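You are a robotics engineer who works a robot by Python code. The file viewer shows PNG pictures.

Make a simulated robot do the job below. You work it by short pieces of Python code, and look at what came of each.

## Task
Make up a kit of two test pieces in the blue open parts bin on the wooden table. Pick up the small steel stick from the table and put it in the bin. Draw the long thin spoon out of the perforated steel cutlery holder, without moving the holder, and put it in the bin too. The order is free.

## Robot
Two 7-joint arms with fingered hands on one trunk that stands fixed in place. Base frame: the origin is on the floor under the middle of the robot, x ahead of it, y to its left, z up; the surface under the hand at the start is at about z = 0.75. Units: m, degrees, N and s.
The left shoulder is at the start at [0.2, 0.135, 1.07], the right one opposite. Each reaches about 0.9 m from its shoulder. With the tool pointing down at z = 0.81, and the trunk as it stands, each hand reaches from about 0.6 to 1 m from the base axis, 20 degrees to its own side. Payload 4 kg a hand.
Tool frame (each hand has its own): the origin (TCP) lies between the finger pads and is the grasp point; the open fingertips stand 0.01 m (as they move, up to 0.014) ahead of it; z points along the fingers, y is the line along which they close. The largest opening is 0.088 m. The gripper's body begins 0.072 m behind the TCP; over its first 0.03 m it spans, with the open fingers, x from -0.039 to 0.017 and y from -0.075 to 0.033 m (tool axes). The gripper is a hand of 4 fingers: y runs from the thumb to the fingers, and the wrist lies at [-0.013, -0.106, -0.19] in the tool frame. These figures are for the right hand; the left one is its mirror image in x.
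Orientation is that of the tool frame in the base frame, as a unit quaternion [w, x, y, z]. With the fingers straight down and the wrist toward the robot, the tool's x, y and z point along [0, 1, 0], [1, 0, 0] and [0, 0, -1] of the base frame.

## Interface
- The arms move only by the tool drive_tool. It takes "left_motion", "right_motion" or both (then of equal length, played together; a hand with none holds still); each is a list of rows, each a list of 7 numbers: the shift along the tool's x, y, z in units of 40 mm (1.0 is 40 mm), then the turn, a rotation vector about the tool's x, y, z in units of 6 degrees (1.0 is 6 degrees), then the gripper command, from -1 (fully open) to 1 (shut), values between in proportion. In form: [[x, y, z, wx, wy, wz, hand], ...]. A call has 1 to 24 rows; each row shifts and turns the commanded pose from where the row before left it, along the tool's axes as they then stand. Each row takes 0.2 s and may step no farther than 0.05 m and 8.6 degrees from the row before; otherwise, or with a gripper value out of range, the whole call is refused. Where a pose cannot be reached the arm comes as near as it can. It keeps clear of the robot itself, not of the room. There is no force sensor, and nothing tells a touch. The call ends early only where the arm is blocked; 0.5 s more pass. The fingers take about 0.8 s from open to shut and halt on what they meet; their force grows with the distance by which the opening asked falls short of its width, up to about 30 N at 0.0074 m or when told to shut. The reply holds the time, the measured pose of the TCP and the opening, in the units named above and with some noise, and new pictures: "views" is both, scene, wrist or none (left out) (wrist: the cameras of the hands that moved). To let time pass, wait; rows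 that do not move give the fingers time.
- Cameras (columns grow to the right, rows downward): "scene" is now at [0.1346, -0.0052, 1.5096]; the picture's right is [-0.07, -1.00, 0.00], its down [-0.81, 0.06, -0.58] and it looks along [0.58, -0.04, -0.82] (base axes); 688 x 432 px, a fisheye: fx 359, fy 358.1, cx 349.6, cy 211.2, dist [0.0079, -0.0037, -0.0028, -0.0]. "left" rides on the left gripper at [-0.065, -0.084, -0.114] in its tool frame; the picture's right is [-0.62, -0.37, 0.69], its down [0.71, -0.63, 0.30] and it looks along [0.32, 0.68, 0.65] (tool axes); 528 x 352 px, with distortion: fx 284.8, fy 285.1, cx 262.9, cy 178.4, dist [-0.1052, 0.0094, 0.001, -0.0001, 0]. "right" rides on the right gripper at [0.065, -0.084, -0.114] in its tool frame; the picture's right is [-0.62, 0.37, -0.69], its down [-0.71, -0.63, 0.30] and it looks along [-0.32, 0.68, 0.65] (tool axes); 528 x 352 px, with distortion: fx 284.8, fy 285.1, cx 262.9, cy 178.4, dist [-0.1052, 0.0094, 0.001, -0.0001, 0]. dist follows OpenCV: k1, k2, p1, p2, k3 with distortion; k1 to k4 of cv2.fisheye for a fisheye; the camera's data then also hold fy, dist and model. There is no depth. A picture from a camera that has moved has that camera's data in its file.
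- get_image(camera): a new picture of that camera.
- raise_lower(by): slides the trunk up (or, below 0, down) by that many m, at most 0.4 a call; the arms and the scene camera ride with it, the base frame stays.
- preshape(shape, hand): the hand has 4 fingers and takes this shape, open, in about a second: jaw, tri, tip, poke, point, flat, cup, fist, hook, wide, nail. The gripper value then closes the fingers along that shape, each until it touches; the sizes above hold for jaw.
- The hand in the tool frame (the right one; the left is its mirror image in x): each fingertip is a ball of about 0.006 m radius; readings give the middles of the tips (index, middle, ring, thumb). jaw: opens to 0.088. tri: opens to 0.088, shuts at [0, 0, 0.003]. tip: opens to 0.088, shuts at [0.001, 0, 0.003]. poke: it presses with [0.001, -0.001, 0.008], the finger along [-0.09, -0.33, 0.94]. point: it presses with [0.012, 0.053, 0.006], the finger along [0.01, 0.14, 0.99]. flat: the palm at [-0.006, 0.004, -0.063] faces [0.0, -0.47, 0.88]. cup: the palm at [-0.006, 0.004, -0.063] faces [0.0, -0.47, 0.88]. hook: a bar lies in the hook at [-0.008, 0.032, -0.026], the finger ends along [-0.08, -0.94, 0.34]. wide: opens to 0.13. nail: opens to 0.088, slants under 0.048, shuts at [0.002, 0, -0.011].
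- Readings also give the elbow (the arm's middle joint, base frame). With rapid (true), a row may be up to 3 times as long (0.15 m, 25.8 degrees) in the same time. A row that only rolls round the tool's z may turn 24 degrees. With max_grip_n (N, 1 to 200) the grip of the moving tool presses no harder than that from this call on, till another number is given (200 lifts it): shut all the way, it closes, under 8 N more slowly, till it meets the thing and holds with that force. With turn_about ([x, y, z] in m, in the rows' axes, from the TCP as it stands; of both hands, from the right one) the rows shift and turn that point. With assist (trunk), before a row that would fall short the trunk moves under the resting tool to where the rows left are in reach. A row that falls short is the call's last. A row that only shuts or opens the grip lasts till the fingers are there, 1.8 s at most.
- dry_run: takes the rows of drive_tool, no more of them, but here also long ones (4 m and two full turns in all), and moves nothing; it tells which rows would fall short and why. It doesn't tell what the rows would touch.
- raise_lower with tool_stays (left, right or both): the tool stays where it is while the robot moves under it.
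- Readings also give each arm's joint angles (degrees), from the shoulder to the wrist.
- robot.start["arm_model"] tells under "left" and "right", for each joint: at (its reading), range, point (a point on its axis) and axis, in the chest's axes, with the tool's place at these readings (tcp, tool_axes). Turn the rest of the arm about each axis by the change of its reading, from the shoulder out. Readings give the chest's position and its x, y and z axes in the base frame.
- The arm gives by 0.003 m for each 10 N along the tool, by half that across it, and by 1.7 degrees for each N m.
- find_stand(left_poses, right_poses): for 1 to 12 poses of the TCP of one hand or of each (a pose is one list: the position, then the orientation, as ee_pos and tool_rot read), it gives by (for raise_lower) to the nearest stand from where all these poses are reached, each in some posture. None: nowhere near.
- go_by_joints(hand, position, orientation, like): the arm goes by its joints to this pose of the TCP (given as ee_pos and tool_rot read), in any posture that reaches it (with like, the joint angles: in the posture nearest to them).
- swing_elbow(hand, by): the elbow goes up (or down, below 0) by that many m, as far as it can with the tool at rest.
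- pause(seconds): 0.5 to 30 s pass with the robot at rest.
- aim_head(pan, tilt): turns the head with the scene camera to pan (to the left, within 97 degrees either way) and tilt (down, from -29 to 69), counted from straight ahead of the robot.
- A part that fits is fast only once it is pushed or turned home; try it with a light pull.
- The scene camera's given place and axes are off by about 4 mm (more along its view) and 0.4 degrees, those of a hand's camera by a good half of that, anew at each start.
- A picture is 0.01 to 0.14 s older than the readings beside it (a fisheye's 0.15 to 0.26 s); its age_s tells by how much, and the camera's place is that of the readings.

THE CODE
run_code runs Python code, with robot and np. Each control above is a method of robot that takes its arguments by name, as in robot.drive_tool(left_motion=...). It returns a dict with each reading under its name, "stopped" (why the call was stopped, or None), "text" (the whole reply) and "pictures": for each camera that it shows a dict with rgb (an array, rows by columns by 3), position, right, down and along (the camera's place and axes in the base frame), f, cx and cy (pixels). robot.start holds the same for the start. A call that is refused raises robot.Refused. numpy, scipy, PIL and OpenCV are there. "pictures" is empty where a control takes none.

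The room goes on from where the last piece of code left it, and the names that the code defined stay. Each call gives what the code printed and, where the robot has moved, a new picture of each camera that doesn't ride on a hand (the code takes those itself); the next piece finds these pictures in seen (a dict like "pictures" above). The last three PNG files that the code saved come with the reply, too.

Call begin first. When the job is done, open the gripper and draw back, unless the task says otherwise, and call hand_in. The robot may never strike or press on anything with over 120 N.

Request:
begin()

```text
The code runs in /workdir/runs/start0.
time_s: 0.0
left_ee_pos: [0.5826, 0.2606, 1.1586]
left_tool_rot: [0.0, 0.707, 0.707, 0.0]
left_grip_width: 0.0876
left_shape: jaw
left_fingertips: [[-0.0047, 0.0487, 0.0012], [0.0093, 0.0501, 0.0033], [0.0232, 0.0501, 0.0002], [-0.0011, -0.0496, 0.0011]]
left_joint angles: [22.7, -6.3, -3.7, 117.7, 25.5, 37.4, -42.5]
left_elbow: [0.1972, 0.1363, 1.4334]
right_ee_pos: [0.5722, -0.2724, 1.0735]
right_tool_rot: [0.0, 0.707, 0.708, -0.001]
right_grip_width: 0.0874
right_shape: jaw
right_fingertips: [[0.0055, 0.0491, 0.0029], [-0.0095, 0.0498, 0.0029], [-0.023, 0.0504, -0.0002], [-0.0008, -0.0502, 0.0015]]
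right_joint angles: [27.1, -1.2, -2.5, 129.2, 43.8, 25.3, -65.3]
right_elbow: [0.2235, -0.1507, 1.4303]
trunk travel left (down, up): [-0.525, 0.245]
chest position: [0.2003, -0.0006, 1.0694]
chest axes: [[1.0, -0.0002, -0.0011], [0.0002, 1.0, 0.0], [0.0011, 0.0, 1.0]]
head pan, tilt: [-4.1, 54.7]
at 0 s; pictures: scene
```

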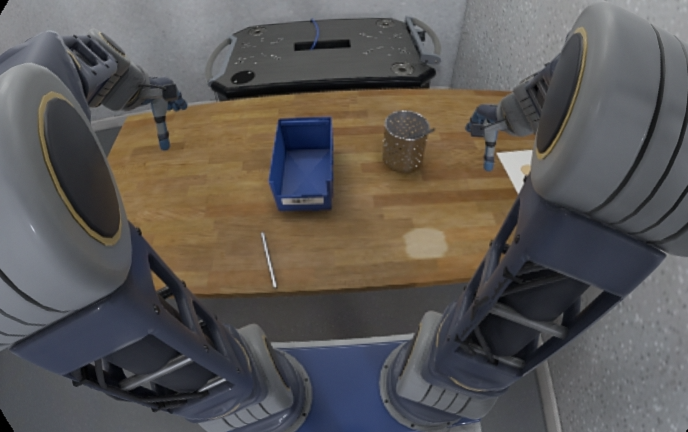

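```python
import cv2, json
from PIL import Image
print(robot.start.keys())
print(robot.start['arm_model'])
def save(name, rgb, scale=1, crop=None):
    im = np.asarray(rgb).astype(np.uint8)
    if crop: 
        x0,y0,x1,y1=crop; im=im[y0:y1,x0:x1]
    if scale!=1: im=cv2.resize(im,None,fx=scale,fy=scale,interpolation=cv2.INTER_CUBIC)
    Image.fromarray(im).save(name)
r=robot.get_image(camera='scene')
print(r.keys())
p=r['pictures']['scene']
print({k:v for k,v in p.items() if k!='rgb'})
S0=p
save('a.png',p['rgb'],4,(230,90,480,310))
for c in ['left','right']:
    r=robot.get_image(camera=c); q=r['pictures'][c]
    print({k:v for k,v in q.items() if k!='rgb'})
    save(c+'.png',q['rgb'],2)
```

```text
dict_keys(['stopped', 'text', 'time_s', 'left_ee_pos', 'left_tool_rot', 'left_grip_width', 'left_shape', 'left_fingertips', 'left_joint angles', 'left_elbow', 'right_ee_pos', 'right_tool_rot', 'right_grip_width', 'right_shape', 'right_fingertips', 'right_joint angles', 'right_elbow', 'trunk travel left (down, up)', 'chest position', 'chest axes', 'head pan, tilt', 'pictures', 'arm_model'])
{'left': {'at': [22.65, -6.31, -3.67, 117.72, 25.48, 37.38, -42.52], 'range': [[-124.0, 124.0], [-84.0, 118.0], [-147.0, 147.0], [2.0, 147.0], [-164.0, 164.0], [-115.0, 115.0], [-172.0, 172.0]], 'point': [[-0.001, 0.135, -0.1495], [-0.0012, 0.135, 0.0005], [-0.0123, 0.1304, 0.108], [-0.0052, 0.1361, 0.3628], [0.0923, 0.1842, 0.36], [0.274, 0.2734, 0.2808], [0.3162, 0.2734, 0.2249]], 'axis': [[-0.0011, 0.0, 1.0], [-0.3851, 0.9229, -0.0004], [0.1025, 0.0423, -0.9938], [-0.443, 0.8965, -0.0075], [-0.8361, -0.4101, 0.3644], [-0.5391, 0.7372, -0.4074], [-0.6027, 0.0001, 0.7979]], 'slides': [False, False, False, False, False, False, False], 'tcp': [0.3801, 0.2608, 0.0911], 'tool_axes': [[0.0002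, 1.0, 0.0], [1.0, -0.0002, 0.0011], [0.0011, 0.0, -1.0]]}, 'right': {'at': [27.08, -1.23, -2.46, 129.18, 43.85, 25.28, -65.35], 'range': [[-124.0, 124.0], [-84.0, 118.0], [-147.0, 147.0], [2.0, 147.0], [-164.0, 164.0], [-115.0, 115.0], [-172.0, 172.0]], 'point': [[-0.001, -0.135, -0.1495], [-0.0012, -0.135, 0.0005], [-0.0034, -0.1339, 0.1086], [0.0237, -0.1497, 0.3616], [0.1137, -0.2006, 0.328], [0.263, -0.285, 0.1946], [0.3052, -0.285, 0.1387]], 'axis': [[0.0011, 0.0, -1.0], [0.4552, 0.8904, 0.0005], [-0.0203, 0.0098, 0.9997], [0.493, 0.87, 0.0015], [0.687, -0.3883, -0.6142], [0.7253, 0.417, 0.5477], [0.6027, -0.0002, -0.798]], 'slides': [False, False, False, False, False, False, False], 'tcp': [0.3691, -0.2725, 0.0049], 'tool_axes': [[0.0002, 1.0, 0.0], [1.0, -0.0002, 0.0011], [0.0011, 0.0, -1.0]]}}
dict_keys(['stopped', 'text', 'taken', 'pictures'])
{'position': array([ 0.1346, -0.0052,  1.5096]), 'right': array([-7.130e-02, -9.975e-01,  1.000e-04]), 'down': array([-0.8143,  0.0581, -0.5775]), 'along': array([ 0.5761, -0.0412, -0.8164]), 'f': 359.0, 'cx': 349.6, 'cy': 211.2, 'fy': 358.1, 'dist': array([ 0.0079, -0.0037, -0.0028, -0.    ]), 'model': 'fisheye', 'age_s': 0.179}
{'position': array([0.4982, 0.195 , 1.2731]), 'right': array([-0.3702, -0.6205, -0.6914]), 'down': array([-0.6295,  0.7149, -0.3045]), 'along': array([ 0.6833,  0.3224, -0.6552]), 'f': 284.8, 'cx': 262.9, 'cy': 178.4, 'fy': 285.1, 'dist': array([-1.052e-01,  9.400e-03,  1.000e-03, -1.000e-04,  0.000e+00]), 'model': 'radial', 'age_s': 0.022}
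{'position': array([ 0.4874, -0.2091,  1.1851]), 'right': array([ 0.3679, -0.6201,  0.6929]), 'down': array([-0.6301, -0.7143, -0.3047]), 'along': array([ 0.6839, -0.3245, -0.6535]), 'f': 284.8, 'cx': 262.9, 'cy': 178.4, 'fy': 285.1, 'dist': array([-1.052e-01,  9.400e-03,  1.000e-03, -1.000e-04,  0.000e+00]), 'model': 'radial', 'age_s': 0.032}
at 0 s; pictures: a.png, left.png, right.png
```

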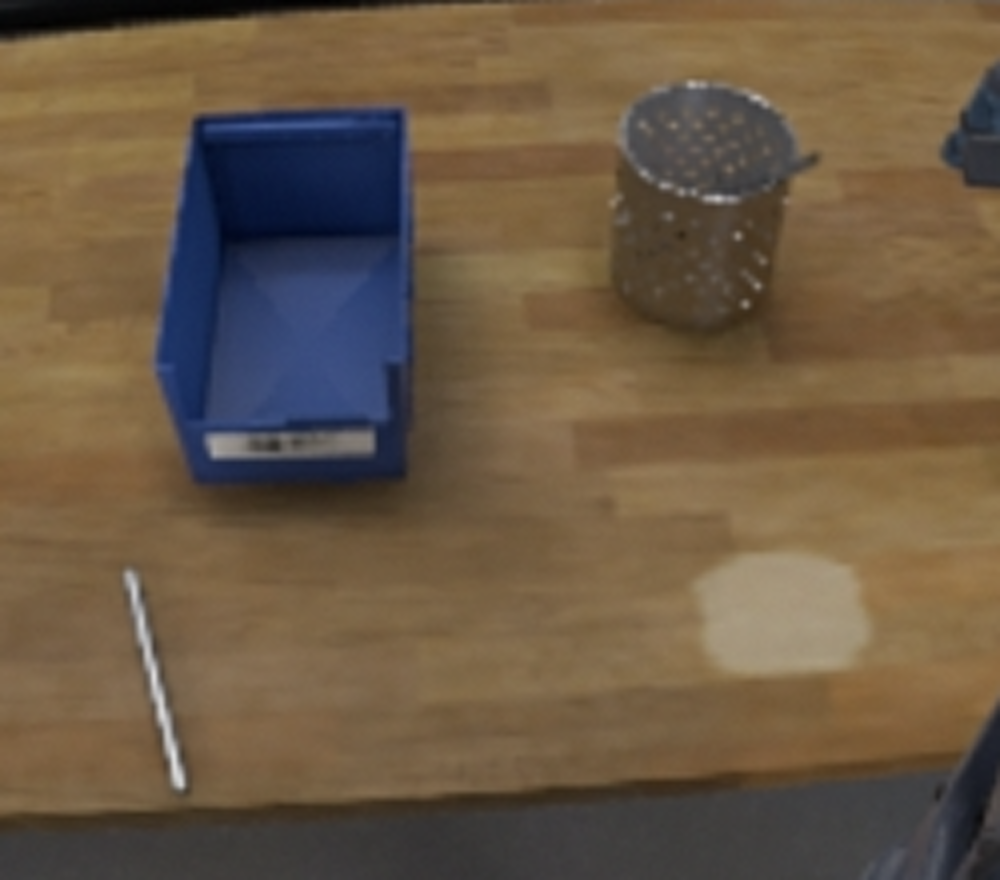

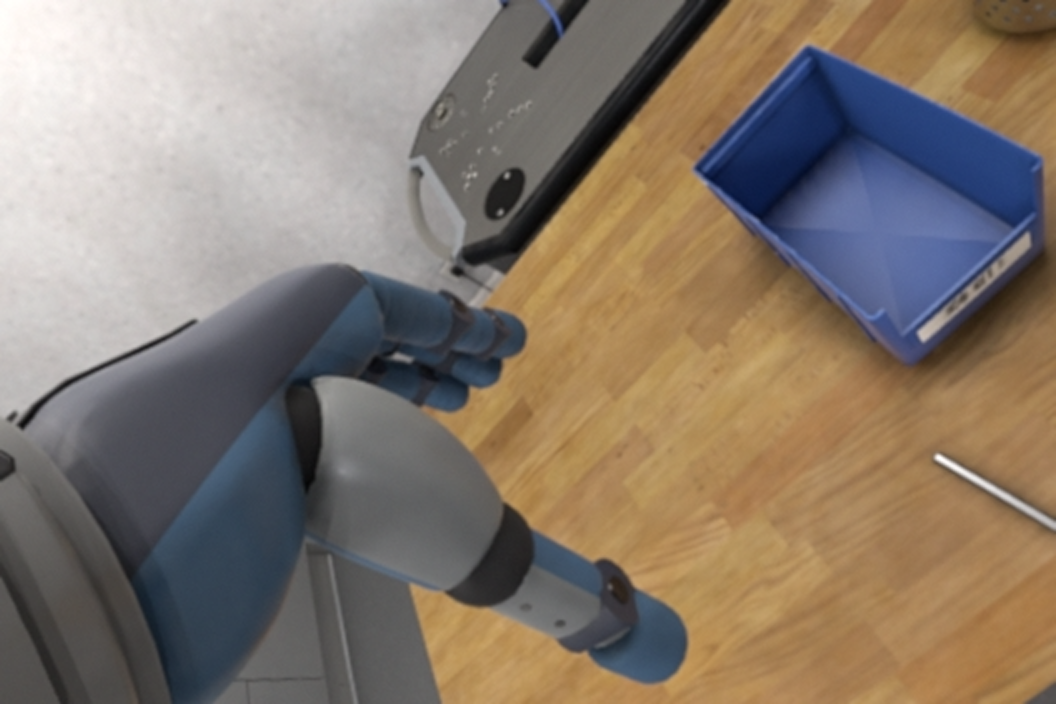

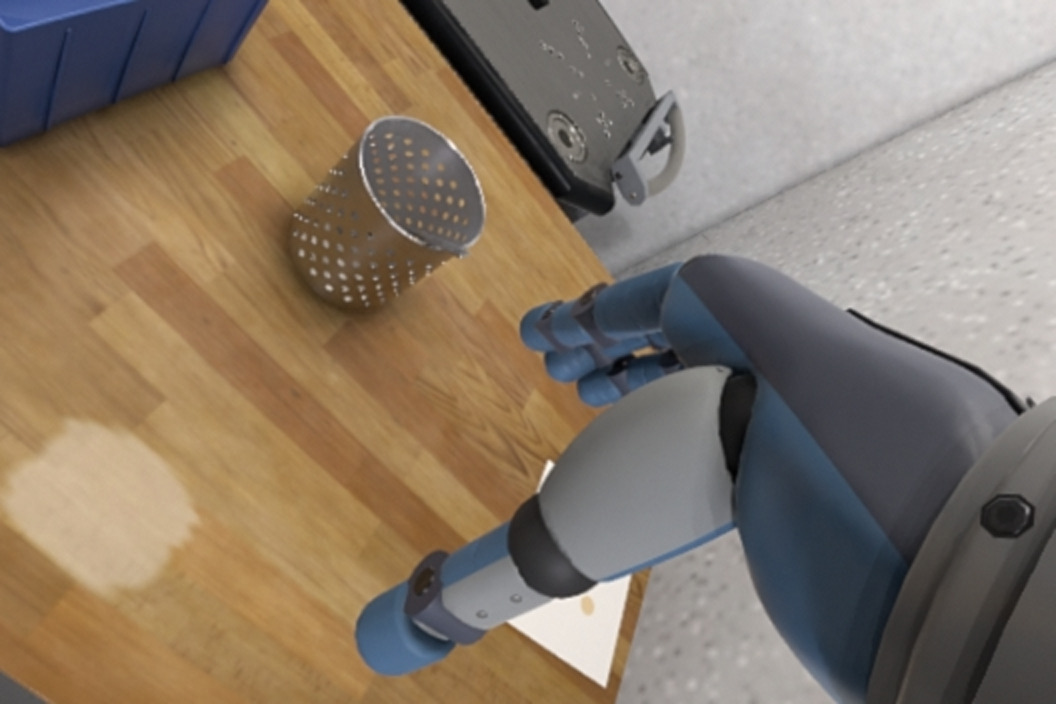

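```python
from scipy.spatial.transform import Rotation as Rot
def K(p): return np.array([[p['f'],0,p['cx']],[0,p.get('fy',p['f']),p['cy']],[0,0,1.]])
def Rc(p):
    M=np.array([p['right'],p['down'],p['along']],float).T
    u,s,vt=np.linalg.svd(M); return u@vt
def ray(p,u,v):
    pt=np.array([[[u,v]]],float)
    if p['model']=='fisheye': n=cv2.fisheye.undistortPoints(pt,K(p),np.array(p['dist'],float))
    else: n=cv2.undistortPointsIter(pt,K(p),np.array(p['dist'],float),None,None,(3,50,1e-9))
    d=Rc(p)@np.array([n[0,0,0],n[0,0,1],1]); return np.array(p['position'],float), d/np.linalg.norm(d)
def proj(p,X):
    X=np.atleast_2d(np.array(X,float)); Xc=(X-np.array(p['position']))@Rc(p)
    if p['model']=='fisheye': uv,_=cv2.fisheye.projectPoints(Xc.reshape(-1,1,3),np.zeros(3),np.zeros(3),K(p),np.array(p['dist'],float))
    else: uv,_=cv2.projectPoints(Xc.reshape(-1,1,3),np.zeros(3),np.zeros(3),K(p),np.array(p['dist'],float))
    return uv.reshape(-1,2)
def onz(p,u,v,z):
    o,d=ray(p,u,v); return o+d*(z-o[2])/d[2]
def tri(obs):
    A=np.zeros((3,3));b=np.zeros(3);rs=[]
    for p,u,v in obs:
        o,d=ray(p,u,v);M=np.eye(3)-np.outer(d,d);A+=M;b+=M@o;rs.append((o,M))
    X=np.linalg.solve(A,b); return X,[round(float(np.linalg.norm(M@(X-o))),4) for o,M in rs]
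np.set_printoptions(precision=4,suppress=True)
L0=robot.get_image(camera='left')['pictures']['left']; R0=robot.get_image(camera='right')['pictures']['right']
def s(u,v): return (S0,230+(u+.5)/4-.5,90+(v+.5)/4-.5)
def l(u,v): return (L0,(u+.5)/2-.5,(v+.5)/2-.5)
def rr(u,v): return (R0,(u+.5)/2-.5,(v+.5)/2-.5)
print('stick far',tri([s(129,570),l(937,457)]))
print('stick near',onz(*s(181,790),0.753), onz(*s(129,570),0.753))
print('bin back left top',tri([s(196,115),l(696,168)]))
print('bin back right top',tri([s(405,109),l(808,47)]))
print('bin front left top',tri([s(160,366),l(868,320)]))
print('bin front right top',tri([s(404,360),l(1040,158)]))
print('bin front left bottom',tri([s(197,483),l(909,364)]))
print('bin inner back right bottom',tri([s(398,236),l(850,130)]))
print('patch',tri([s(783,615),rr(100,505)]))
print('holder top centre',tri([s(709,141),rr(423,184)]))
print('spoon end',tri([s(817,157),rr(465,252)]))
save('a.png',R0['rgb'],6,(130,40,270,170))
save('b.png',S0['rgb'],10,(370,100,450,180))
```

```text
stick far (array([0.617 , 0.184 , 0.7545]), [0.0023, 0.0023])
stick near [0.4666 0.1435 0.753 ] [0.6194 0.1825 0.753 ]
bin back left top (array([0.9113, 0.137 , 0.8733]), [0.0014, 0.0014])
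bin back right top (array([ 0.9115, -0.0085,  0.8664]), [0.001, 0.001])
bin front left top (array([0.6913, 0.1488, 0.8616]), [0.0028, 0.0028])
bin front right top (array([0.681 , 0.0006, 0.8672]), [0.0007, 0.0007])
bin front left bottom (array([0.6901, 0.144 , 0.7435]), [0.0014, 0.0014])
bin inner back right bottom (array([0.8968, 0.0014, 0.7568]), [0.0006, 0.0006])
patch (array([ 0.5557, -0.219 ,  0.7598]), [0.0025, 0.0025])
holder top centre (array([ 0.8325, -0.205 ,  0.8945]), [0.0014, 0.0014])
spoon end (array([ 0.7645, -0.2545,  0.941 ]), [0.0005, 0.0005])
at 0 s; pictures: a.png, b.png
```

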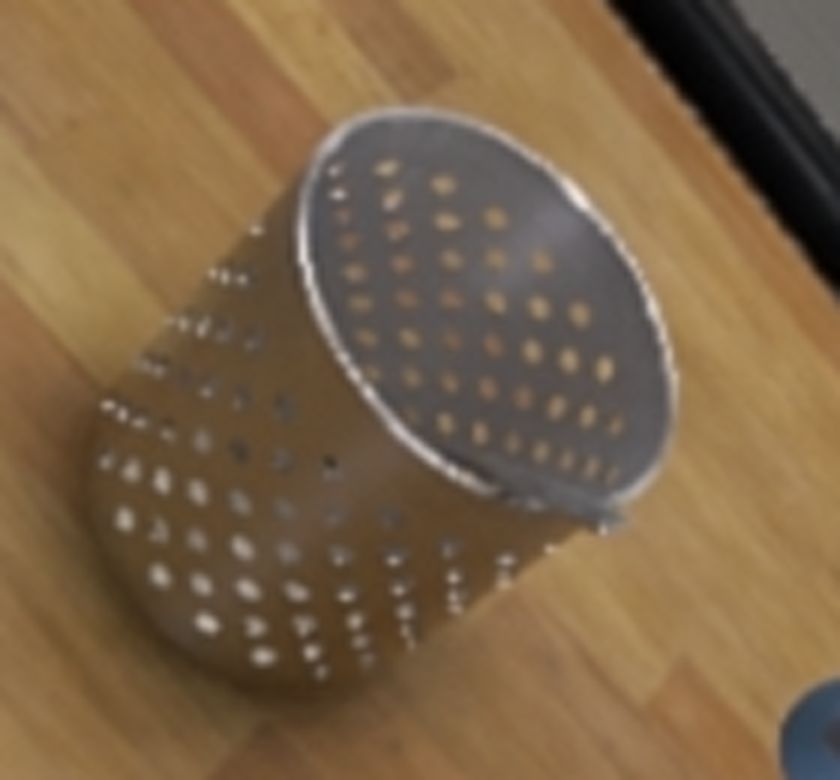

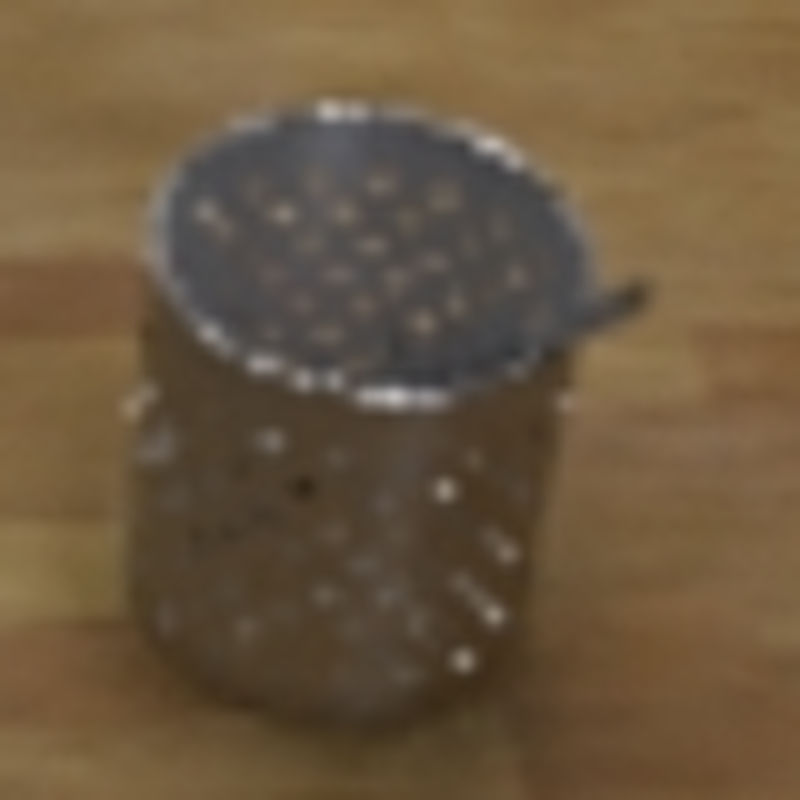

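```python
ST={k:v for k,v in robot.start.items() if k!='pictures'}
GR={'left':-1.0,'right':-1.0}
def upd(r):
    for k,v in r.items():
        if k not in('pictures',): ST[k]=v
    if r.get('stopped'): print('STOPPED:',r['stopped'])
    return r
def q2R(q): return Rot.from_quat([q[1],q[2],q[3],q[0]]).as_matrix()
def R2q(R):
    q=Rot.from_matrix(R).as_quat(); return [float(q[3]),float(q[0]),float(q[1]),float(q[2])]
def pose(h): return np.array(ST[h+'_ee_pos'],float), q2R(ST[h+'_tool_rot'])
def mkrows(p0,R0,p1,R1,g,step=0.03,ang=6.,n=None):
    p1=np.array(p1,float); rv=Rot.from_matrix(R0.T@R1).as_rotvec()
    if n is None: n=max(1,int(np.ceil(np.linalg.norm(p1-p0)/step-1e-9)),int(np.ceil(np.degrees(np.linalg.norm(rv))/ang-1e-9)))
    rows=[];Rk=R0
    for i in range(n):
        d=Rk.T@((p1-p0)/n)
        rows.append([float(x) for x in list(d/0.04)+list(np.degrees(rv/n)/6)+[g]])
        Rk=Rk@Rot.from_rotvec(rv/n).as_matrix()
    return rows
def move(h,p1,R1=None,g=None,step=0.03,ang=6.,views='none',dry=False,**kw):
    p0,R0=pose(h)
    if R1 is None: R1=R0
    if g is None: g=GR[h]
    rows=mkrows(p0,R0,p1,R1,g,step,ang)
    if dry:
        return robot.dry_run(**{h+'_motion':mkrows(p0,R0,p1,R1,g,n=min(24,len(rows)))})['text']
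    GR[h]=g
    for i in range(0,len(rows),24):
        r=upd(robot.drive_tool(**{h+'_motion':rows[i:i+24]},views=views,**kw))
        if r.get('stopped'): break
    p,R=pose(h)
    print(h,'at',p,'err',p-np.array(p1),'rot err %.1f'%np.degrees(Rot.from_matrix(R.T@R1).magnitude()),'w',ST[h+'_grip_width'])
    return r
def pic(c): return robot.get_image(camera=c)['pictures'][c]
DOWN=np.array([[0,1,0],[1,0,0],[0,0,-1.]]).T
def Rz(a): return Rot.from_euler('z',a,degrees=True).as_matrix()
print(move('right',[0.72,-0.30,1.05],DOWN,dry=True))
r=move('right',[0.72,-0.30,1.05],DOWN)
print(r['text'])
R1=pic('right'); save('a.png',R1['rgb'],2)
```

```text
every row is in reach
right fingertips at the last pose, as now bent (base frame): [[0.767, -0.295, 1.049], [0.768, -0.309, 1.048], [0.768, -0.323, 1.051], [0.668, -0.3, 1.05]]
right at [ 0.7172 -0.3012  1.0505] err [-0.0028 -0.0012  0.0005] rot err 0.1 w 0.0874
time_s: 2.4
left_ee_pos: [0.5828, 0.2606, 1.1588]
left_tool_rot: [0.0, 0.707, 0.707, 0.0]
left_grip_width: 0.0876
left_shape: jaw
left_fingertips: [[-0.0047, 0.0487, 0.0012], [0.0093, 0.0501, 0.0033], [0.0232, 0.0501, 0.0002], [-0.0011, -0.0496, 0.0011]]
left_joint angles: [22.7, -6.3, -3.6, 117.6, 25.4, 37.5, -42.4]
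left_elbow: [0.1972, 0.1363, 1.4334]
right_ee_pos: [0.7172, -0.3012, 1.0505]
right_tool_rot: [0.0, 0.707, 0.708, -0.001]
right_grip_width: 0.0874
right_shape: jaw
right_fingertips: [[0.0055, 0.0491, 0.0029], [-0.0095, 0.0498, 0.0029], [-0.023, 0.0504, -0.0002], [-0.0008, -0.0502, 0.0015]]
right_joint angles: [20.9, 21.0, -3.2, 103.5, 37.0, 25.4, -53.0]
right_elbow: [0.3514, -0.1949, 1.3958]
right joints allow a turn about the tool's z of: [160.0, -130.0]
trunk travel left (down, up): [-0.525, 0.245]
chest position: [0.2005, -0.0006, 1.0694]
chest axes: [[1.0, 0.0, -0.0013], [0.0, 1.0, 0.0001], [0.0013, -0.0001, 1.0]]
head pan, tilt: [-4.1, 54.7]
at 2 s; pictures: scene, a.png
```

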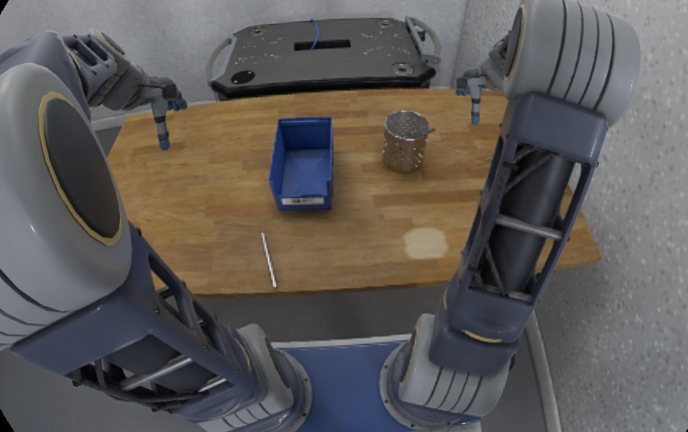

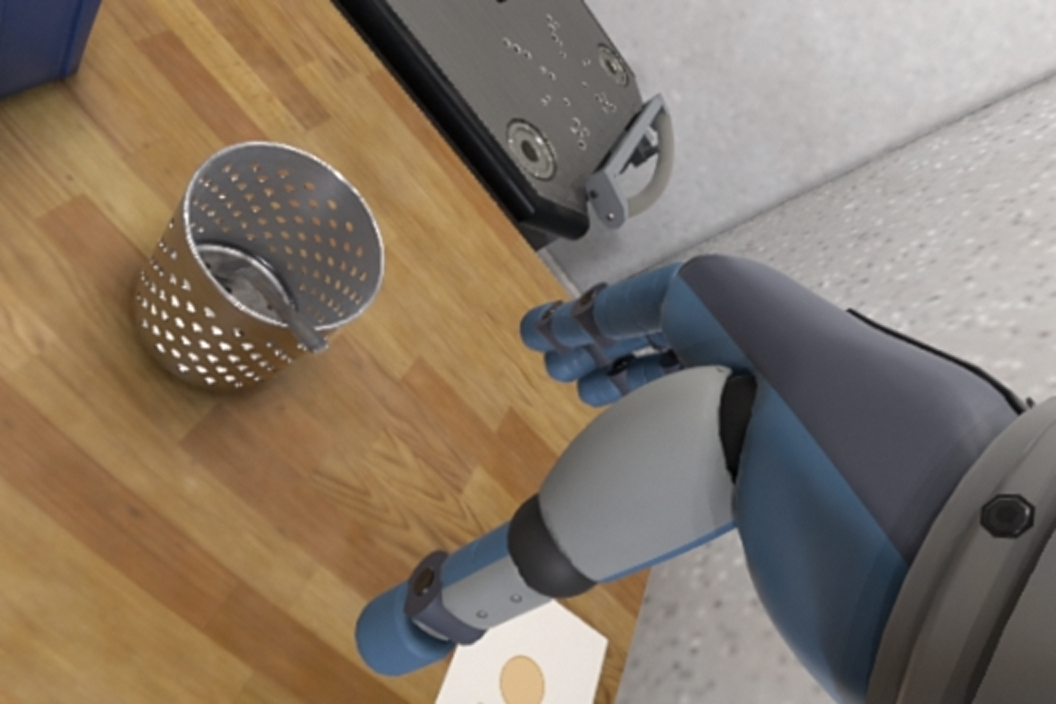

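```python
r=move('right',[0.80,-0.24,1.03],DOWN)
R2=pic('right'); save('a.png',R2['rgb'],2)
r=move('right',[0.78,-0.16,1.03],DOWN)
R3=pic('right'); save('b.png',R3['rgb'],2)
save('c.png',R1['rgb'],6,(55,60,205,205))
```

```text
right at [ 0.8006 -0.2392  1.0302] err [0.0006 0.0008 0.0002] rot err 0.2 w 0.0874
right at [ 0.7804 -0.1598  1.0302] err [0.0004 0.0002 0.0002] rot err 0.5 w 0.0874
at 5 s; pictures: scene, a.png, b.png, c.png
```

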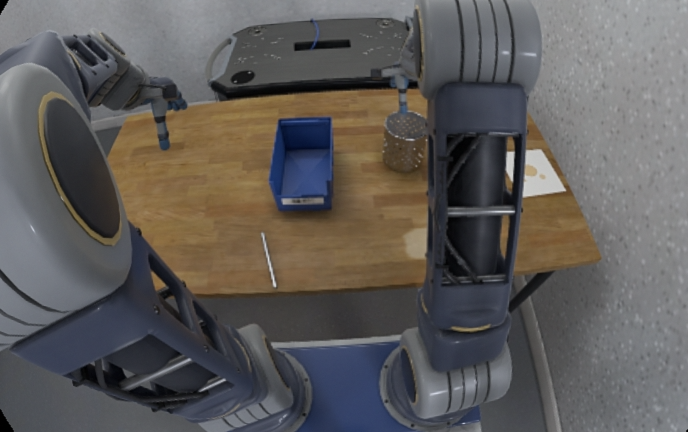

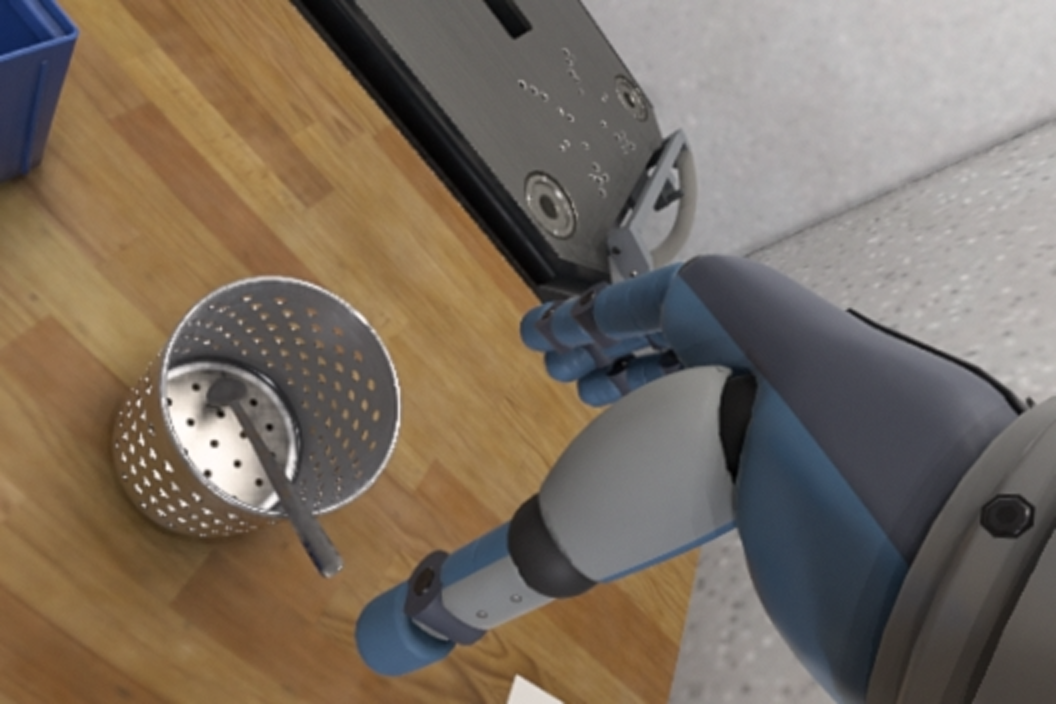

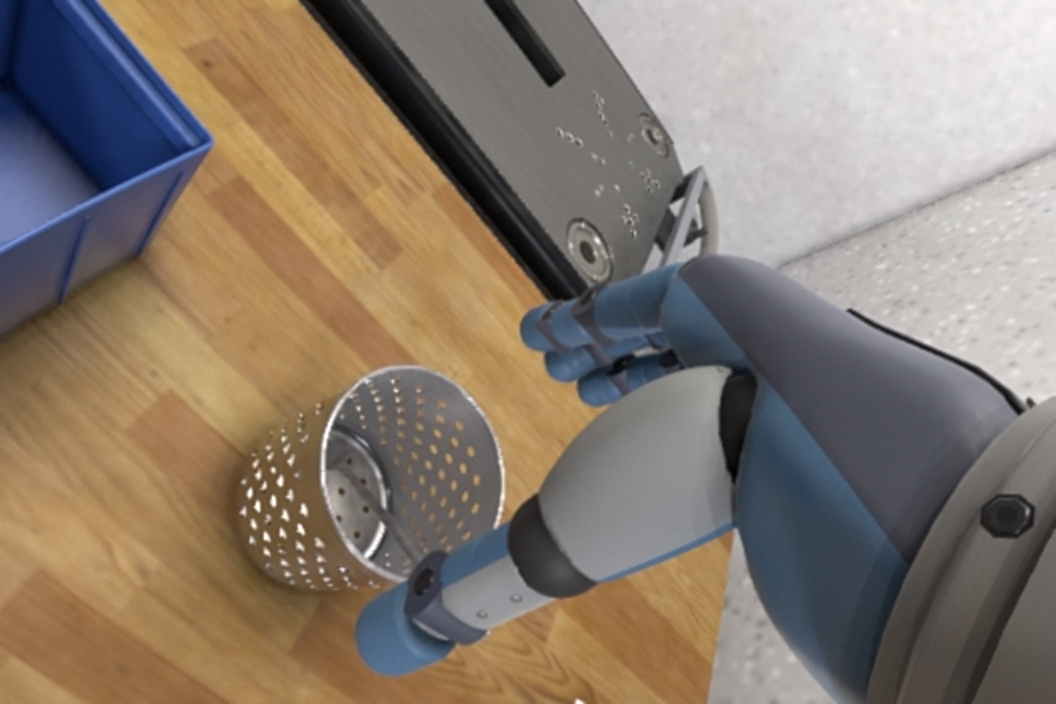

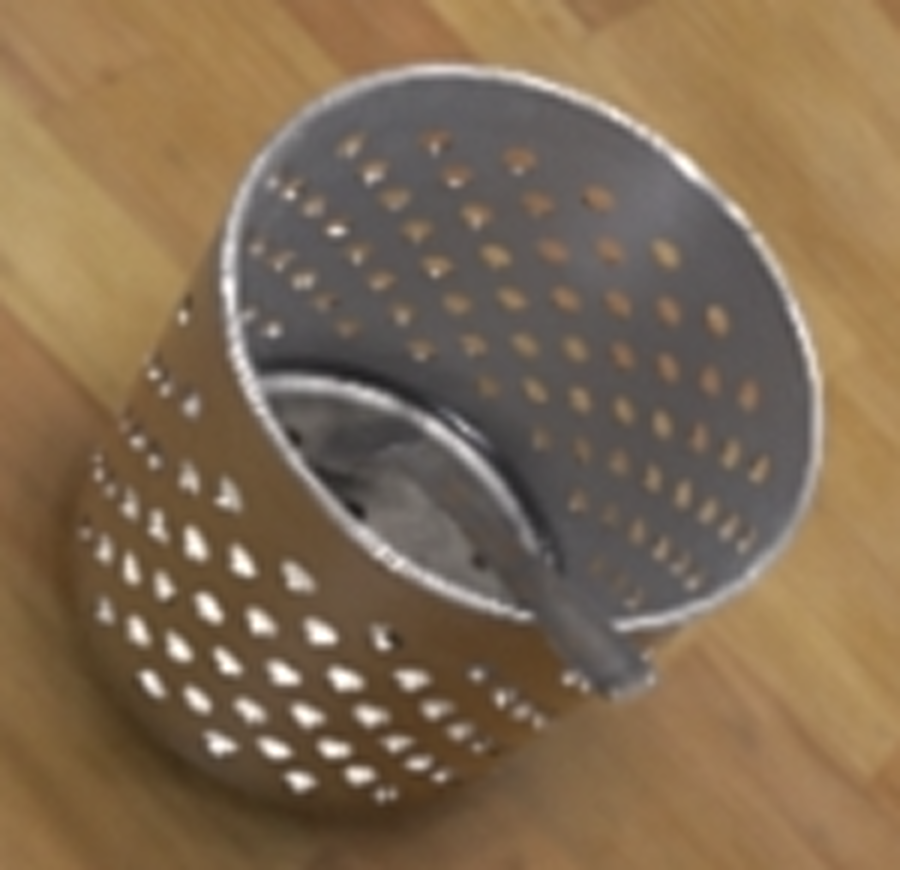

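```python
Rv=Rz(50)@DOWN
print(move('right',[0.80,-0.27,1.03],Rv,dry=True))
r=move('right',[0.80,-0.27,1.03],Rv)
R4=pic('right'); save('a.png',R4['rgb'],2)
save('b.png',R2['rgb'],6,(50,130,210,300))
print(ST['right_joint angles'])
```

```text
every row is in reach
right fingertips at the last pose, as now bent (base frame): [[0.828, -0.229, 1.028], [0.839, -0.238, 1.027], [0.85, -0.247, 1.03], [0.768, -0.308, 1.029]]
right at [ 0.7991 -0.271   1.028 ] err [-0.0009 -0.001  -0.002 ] rot err 0.3 w 0.0874
[30.0, 43.7, 13.5, 69.4, 30.2, 58.5, -85.1]
at 7 s; pictures: scene, a.png, b.png
```

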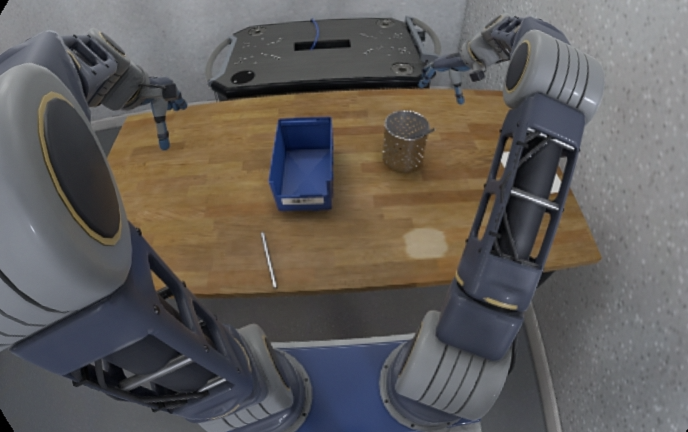

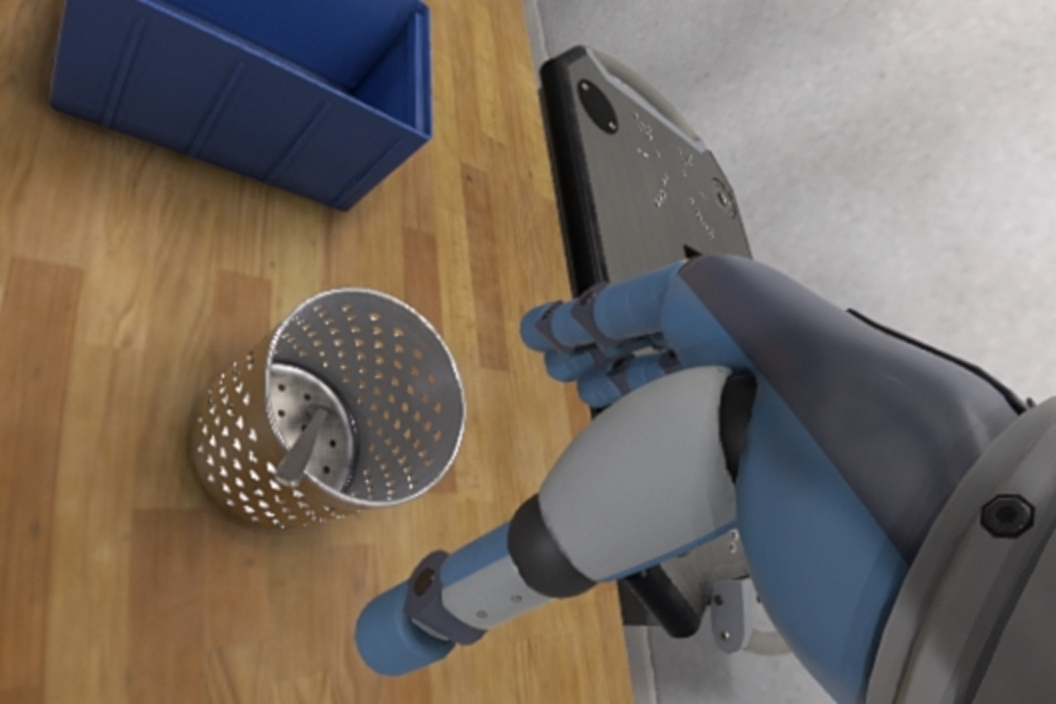

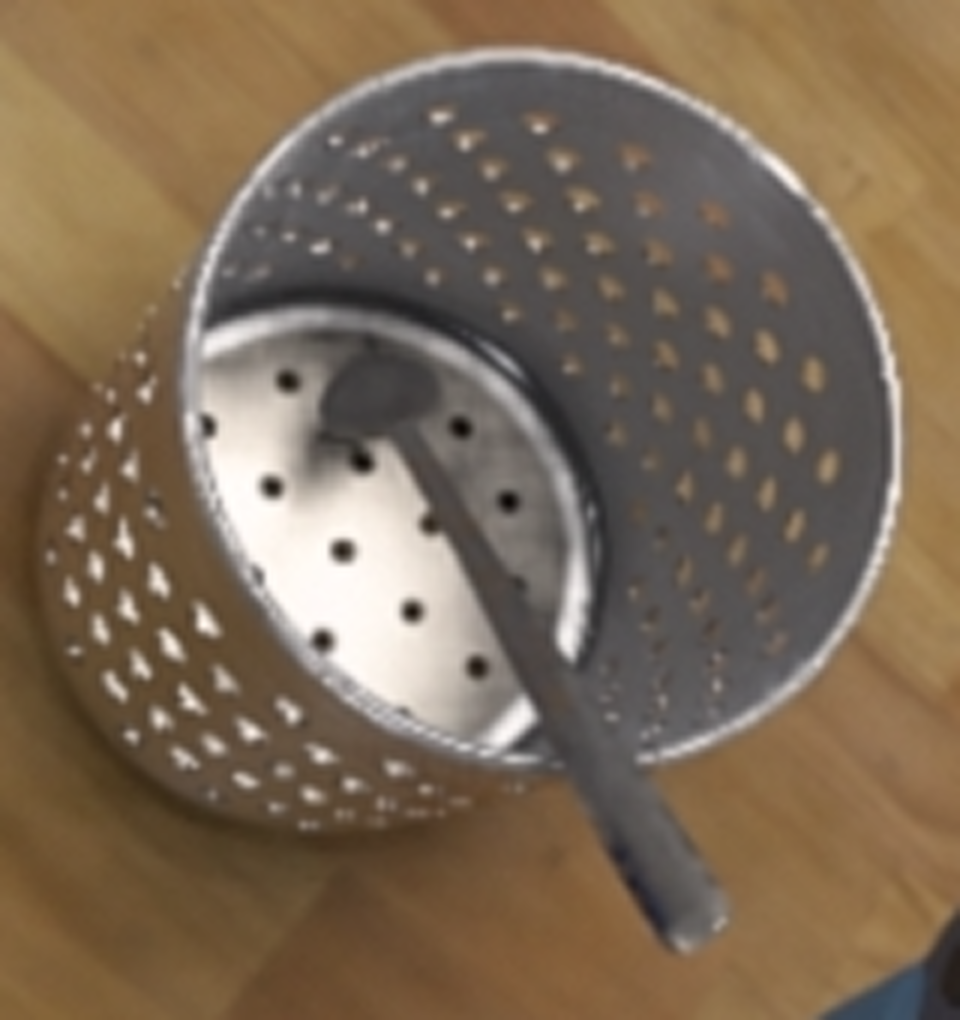

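```python
from scipy.optimize import least_squares
def c(p,u,v,sc=2,x0=0,y0=0): return (p,x0+(u+.5)/sc-.5,y0+(v+.5)/sc-.5)
c1=lambda u,v:c(R1,u,v,6,55,60); c2=lambda u,v:c(R2,u,v,6,50,130)
rim=[c1(440,68),c1(228,270),c1(820,420),c1(400,560),c1(700,175),c1(740,585),c1(280,140),
     c2(520,52),c2(190,380),c2(897,430),c2(480,755),c2(780,175),c2(260,190),c2(800,675),c2(260,590),
     c(R4,350,290),c(R4,465,410),c(R4,268,380),c(R4,380,505),c(R3,405,367),c(R3,323,460),c(R3,504,480)]
def res(x): return [np.linalg.norm(onz(*o,x[2])[:2]-x[:2])-x[3] for o in rim]
f=least_squares(res,[0.83,-0.2,0.89,0.058]); print(f.x,np.abs(f.fun).max()); HOLD=f.x
print('end',tri([c1(632,686),c2(702,932),c(R4,286,479),c(R0,620,522,6,130,40)]))
print('end',tri([c1(632,686),c2(702,932),c(R4,286,479)]))
print('end L',tri([c1(611,692),c2(675,948)]),'end R',tri([c1(652,673),c2(727,915)]))
print('bowl tip', onz(*c2(368,352),0.757))
print('neck', tri([c2(400,428),c1(425,455)]))
save('a.png',R4['rgb'],10,(120,180,200,260))
save('b.png',R3['rgb'],8,(150,200,240,310))
```

```text
[ 0.8502 -0.2061  0.8842  0.0588] 0.0018615182415607015
end (array([ 0.7844, -0.2592,  0.923 ]), [0.0009, 0.0015, 0.0007, 0.0002])
end (array([ 0.7843, -0.2591,  0.9234]), [0.001, 0.0014, 0.0007])
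end L (array([ 0.781 , -0.2573,  0.9236]), [0.001, 0.001]) end R (array([ 0.7876, -0.2597,  0.9258]), [0.0013, 0.0013])
bowl tip [ 0.8863 -0.1794  0.757 ]
neck (array([ 0.8648, -0.1966,  0.7945]), [0.0029, 0.0029])
at 7 s; pictures: a.png, b.png
```

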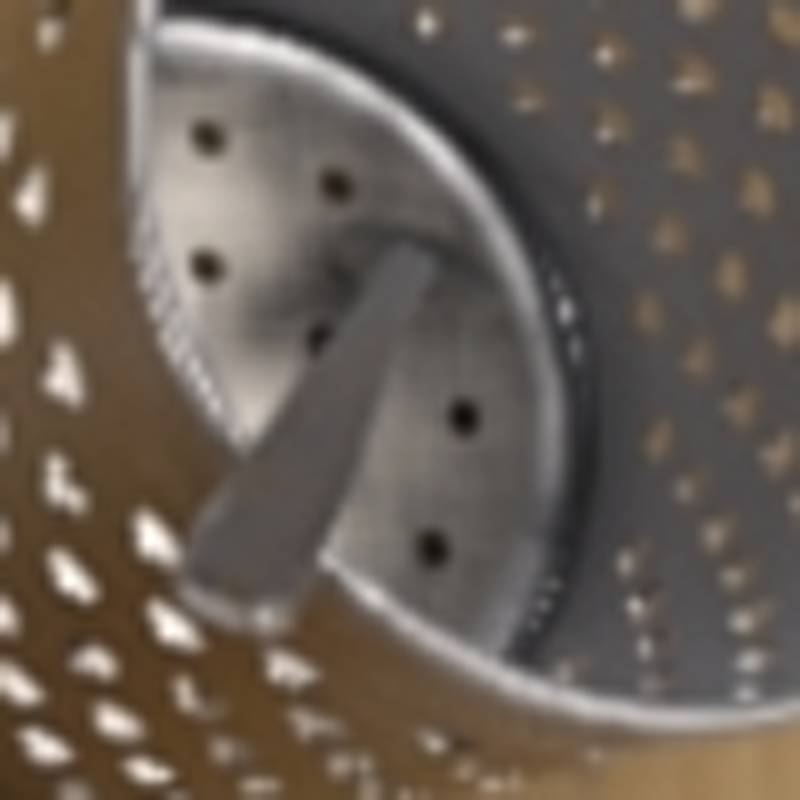

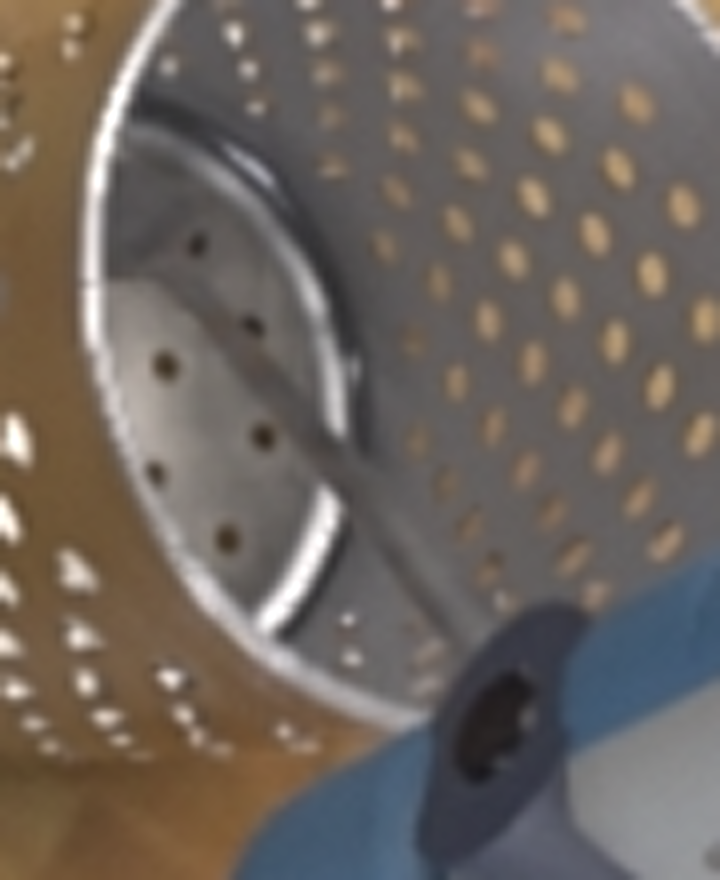

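```python
r=move('right',[0.76,-0.06,1.04],Rz(50)@DOWN)
R5=pic('right'); save('a.png',R5['rgb'],2)
r=move('right',[0.78,0.0,1.04],Rz(15)@DOWN)
R6=pic('right'); save('b.png',R6['rgb'],2)
print(ST['right_joint angles'])
```

```text
right at [ 0.7605 -0.0582  1.0436] err [0.0005 0.0018 0.0036] rot err 0.3 w 0.0874
right at [ 0.7784 -0.0012  1.0393] err [-0.0016 -0.0012 -0.0007] rot err 0.4 w 0.0874
[-18.4, 27.8, -10.0, 95.4, 20.9, 21.0, -21.1]
at 10 s; pictures: scene, a.png, b.png
```

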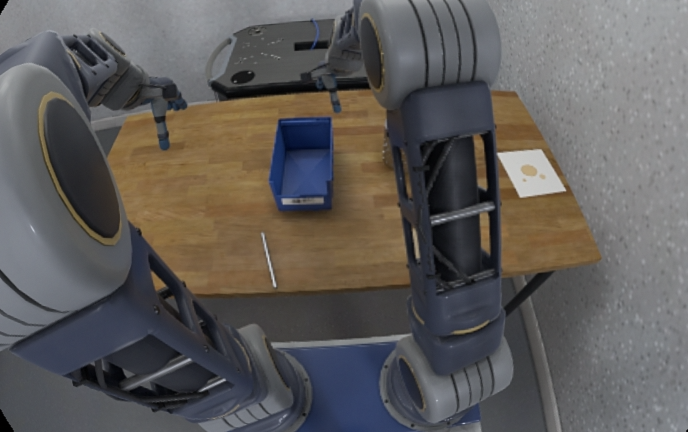

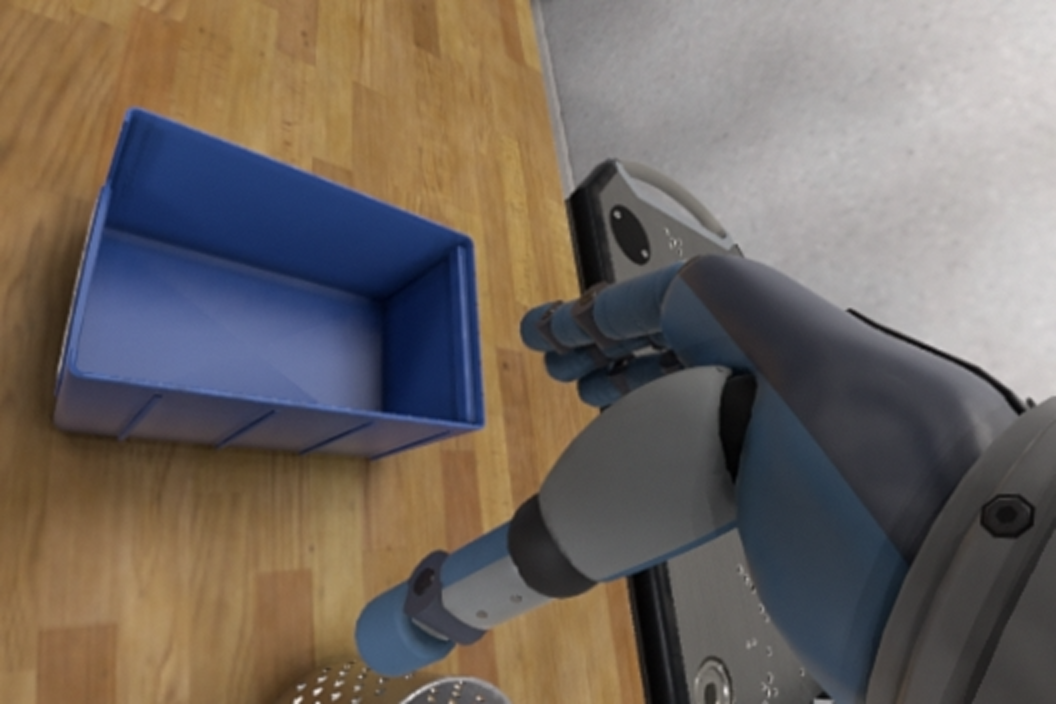

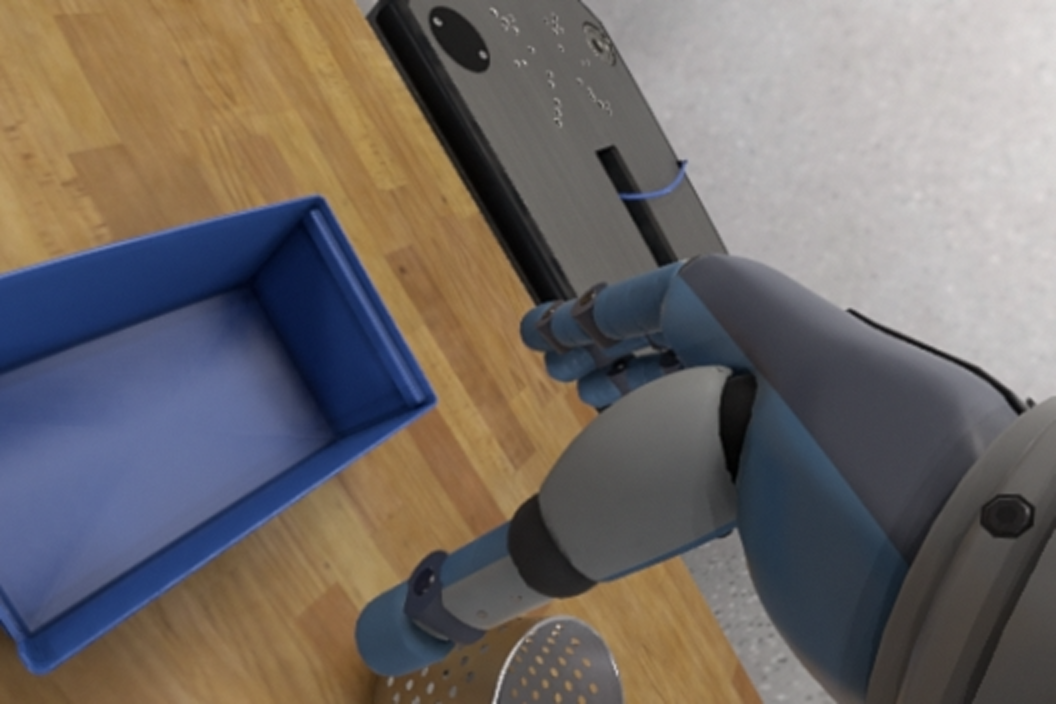

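```python
print('BL top',tri([c(R5,471,239),c(R6,321,196),l(696,168)]))
print('BR top',tri([c(R5,484,427),c(R6,436,402),c(R4,431,136),c(R3,213,143),c(R2,77,33)]))
print('FL top',tri([c(R5,130,110),l(868,320)]))
print('FR top',tri([c(R5,72,373),c(R6,34,672),l(1040,158)]))
print('BL floor',tri([c(R5,384,299),c(R6,250,286)]))
print('BR floor',tri([c(R6,338,436),l(850,130)]))
print('BR outer bottom',tri([c(R5,371,460),c(R4,345,211),c(R3,138,258),c(R1,72,78),c(R0,224,66)]))
print('FR outer bottom',tri([c(R5,57,428),c(R4,52,105)]))
print('front wall top L',tri([c(R5,106,186),l(900,333),s(190,422)]))
print('front wall top R',tri([l(1036,215),s(398,420)]))
# table plane via feature matching between wrist views
def tablepts(pa,pb):
    sift=cv2.SIFT_create(contrastThreshold=0.008)
    out=[]
    ims=[cv2.resize(cv2.cvtColor(np.asarray(p['rgb']).astype(np.uint8),cv2.COLOR_RGB2GRAY),None,fx=2,fy=2,interpolation=cv2.INTER_CUBIC) for p in (pa,pb)]
    (ka,da),(kb,db)=[sift.detectAndCompute(i,None) for i in ims]
    for m,n in cv2.BFMatcher().knnMatch(da,db,k=2):
        if m.distance<0.75*n.distance:
            X,e=tri([c(pa,*ka[m.queryIdx].pt),c(pb,*kb[m.trainIdx].pt)])
            if e[0]<0.002 and 0.72<X[2]<0.78: out.append(X)
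    return np.array(out)
for a,b in [(R0,R1),(R1,R2),(R2,R3),(R3,R4),(R4,R5),(R5,R6),(R3,R6),(R1,R3)]:
    P=tablepts(a,b); print(len(P), np.median(P,0) if len(P) else None, P[:,2].std() if len(P) else None)
```

```text
BL top (array([0.9059, 0.1389, 0.8793]), [0.0003, 0.0019, 0.002])
BR top (array([ 0.9059, -0.0034,  0.8746]), [0.0012, 0.0014, 0.0015, 0.0018, 0.0022])
FL top (array([0.6826, 0.1517, 0.8733]), [0.0011, 0.0011])
FR top (array([0.6761, 0.0067, 0.876 ]), [0.0011, 0.0022, 0.0012])
BL floor (array([0.8959, 0.1305, 0.774 ]), [0.0004, 0.0004])
BR floor (array([0.8978, 0.0033, 0.7581]), [0.0025, 0.0025])
BR outer bottom (array([ 0.8943, -0.0032,  0.7508]), [0.0029, 0.0062, 0.0039, 0.0018, 0.0017])
FR outer bottom (array([0.6795, 0.0087, 0.7544]), [0.0002, 0.0002])
front wall top L (array([0.6829, 0.137 , 0.8186]), [0.0014, 0.0022, 0.0021])
front wall top R (array([0.6826, 0.0083, 0.8053]), [0.0031, 0.0031])
270 [ 0.8913 -0.2813  0.7474] 0.006240868787816472
300 [ 1.0334 -0.1208  0.7465] 0.01020874953374013
340 [ 1.0407 -0.1062  0.7492] 0.008969721932809347
151 [ 0.8295 -0.0816  0.751 ] 0.0036703430037148613
110 [ 0.832  -0.0501  0.7475] 0.005612935221722408
167 [0.9064 0.2455 0.7545] 0.005818946142403706
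182 [ 1.044  -0.0611  0.7452] 0.003862195703491227
287 [ 1.0028 -0.1047  0.7522] 0.007351244413588825
at 10 s; pictures: none, as the robot has not moved
```

```python
r=move('right',[0.66,-0.30,1.06],Rz(15)@DOWN)
RS=Rz(-75.6)@DOWN
print(move('left',[0.543,0.163,0.90],RS,dry=True))
print(move('left',[0.543,0.163,0.757],RS,dry=True))
print(robot.find_stand(left_poses=[[0.543,0.163,0.757]+R2q(RS),[0.543,0.163,0.95]+R2q(RS),[0.79,0.07,0.77]+R2q(Rz(-92)@DOWN),[0.79,0.07,0.95]+R2q(Rz(-92)@DOWN)])['text'])
```

```text
right at [ 0.663  -0.3001  1.0634] err [ 0.003  -0.0001  0.0034] rot err 0.4 w 0.0874
every row is in reach
left fingertips at the last pose, as now bent (base frame): [[0.549, 0.114, 0.899], [0.563, 0.117, 0.898], [0.576, 0.12, 0.901], [0.529, 0.212, 0.9]]
every row is in reach
left fingertips at the last pose, as now bent (base frame): [[0.549, 0.115, 0.756], [0.563, 0.117, 0.755], [0.576, 0.12, 0.758], [0.529, 0.212, 0.757]]
by: 0.0
at 13 s; pictures: scene
```

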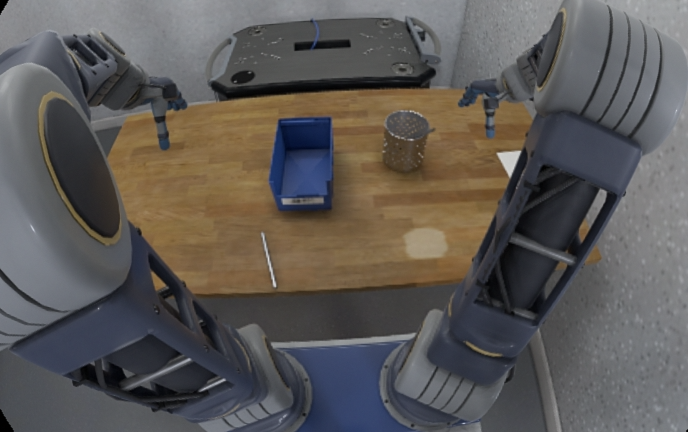

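```python
r=move('left',[0.56,0.23,0.92],RS)
L1=pic('left'); save('a.png',L1['rgb'],2)
r=move('left',[0.543,0.163,0.86],RS)
L2=pic('left'); save('b.png',L2['rgb'],2)
print(r['text'])
```

```text
left at [0.5589 0.2296 0.9231] err [-0.0011 -0.0004  0.0031] rot err 0.3 w 0.0876
left at [0.5414 0.1619 0.8582] err [-0.0016 -0.0011 -0.0018] rot err 0.3 w 0.0876
time_s: 17.6
left_ee_pos: [0.5414, 0.1619, 0.8582]
left_tool_rot: [0.0, 0.992, 0.127, -0.002]
left_grip_width: 0.0876
left_shape: jaw
left_fingertips: [[-0.0047, 0.0487, 0.0012], [0.0093, 0.0501, 0.0033], [0.0232, 0.0501, 0.0002], [-0.0011, -0.0496, 0.0011]]
left_joint angles: [25.5, 34.1, 3.7, 130.8, 62.5, 39.7, -155.5]
left_elbow: [0.4118, 0.2347, 1.3473]
right_ee_pos: [0.6632, -0.2998, 1.0634]
right_tool_rot: [0.002, 0.607, 0.794, 0.0]
right_grip_width: 0.0874
right_shape: jaw
right_fingertips: [[0.0055, 0.0491, 0.0029], [-0.0095, 0.0498, 0.0029], [-0.023, 0.0504, -0.0002], [-0.0008, -0.0502, 0.0015]]
right_joint angles: [32.0, 15.5, 3.0, 109.5, 45.1, 35.2, -77.7]
right_elbow: [0.3101, -0.2033, 1.4073]
left joints allow a turn about the tool's z of: [170.0, -40.0]
trunk travel left (down, up): [-0.525, 0.245]
chest position: [0.2007, -0.0005, 1.069]
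chest axes: [[1.0, 0.0001, -0.0015], [-0.0001, 1.0, 0.0], [0.0015, 0.0, 1.0]]
head pan, tilt: [-4.1, 54.7]
at 18 s; pictures: scene, a.png, b.png
```

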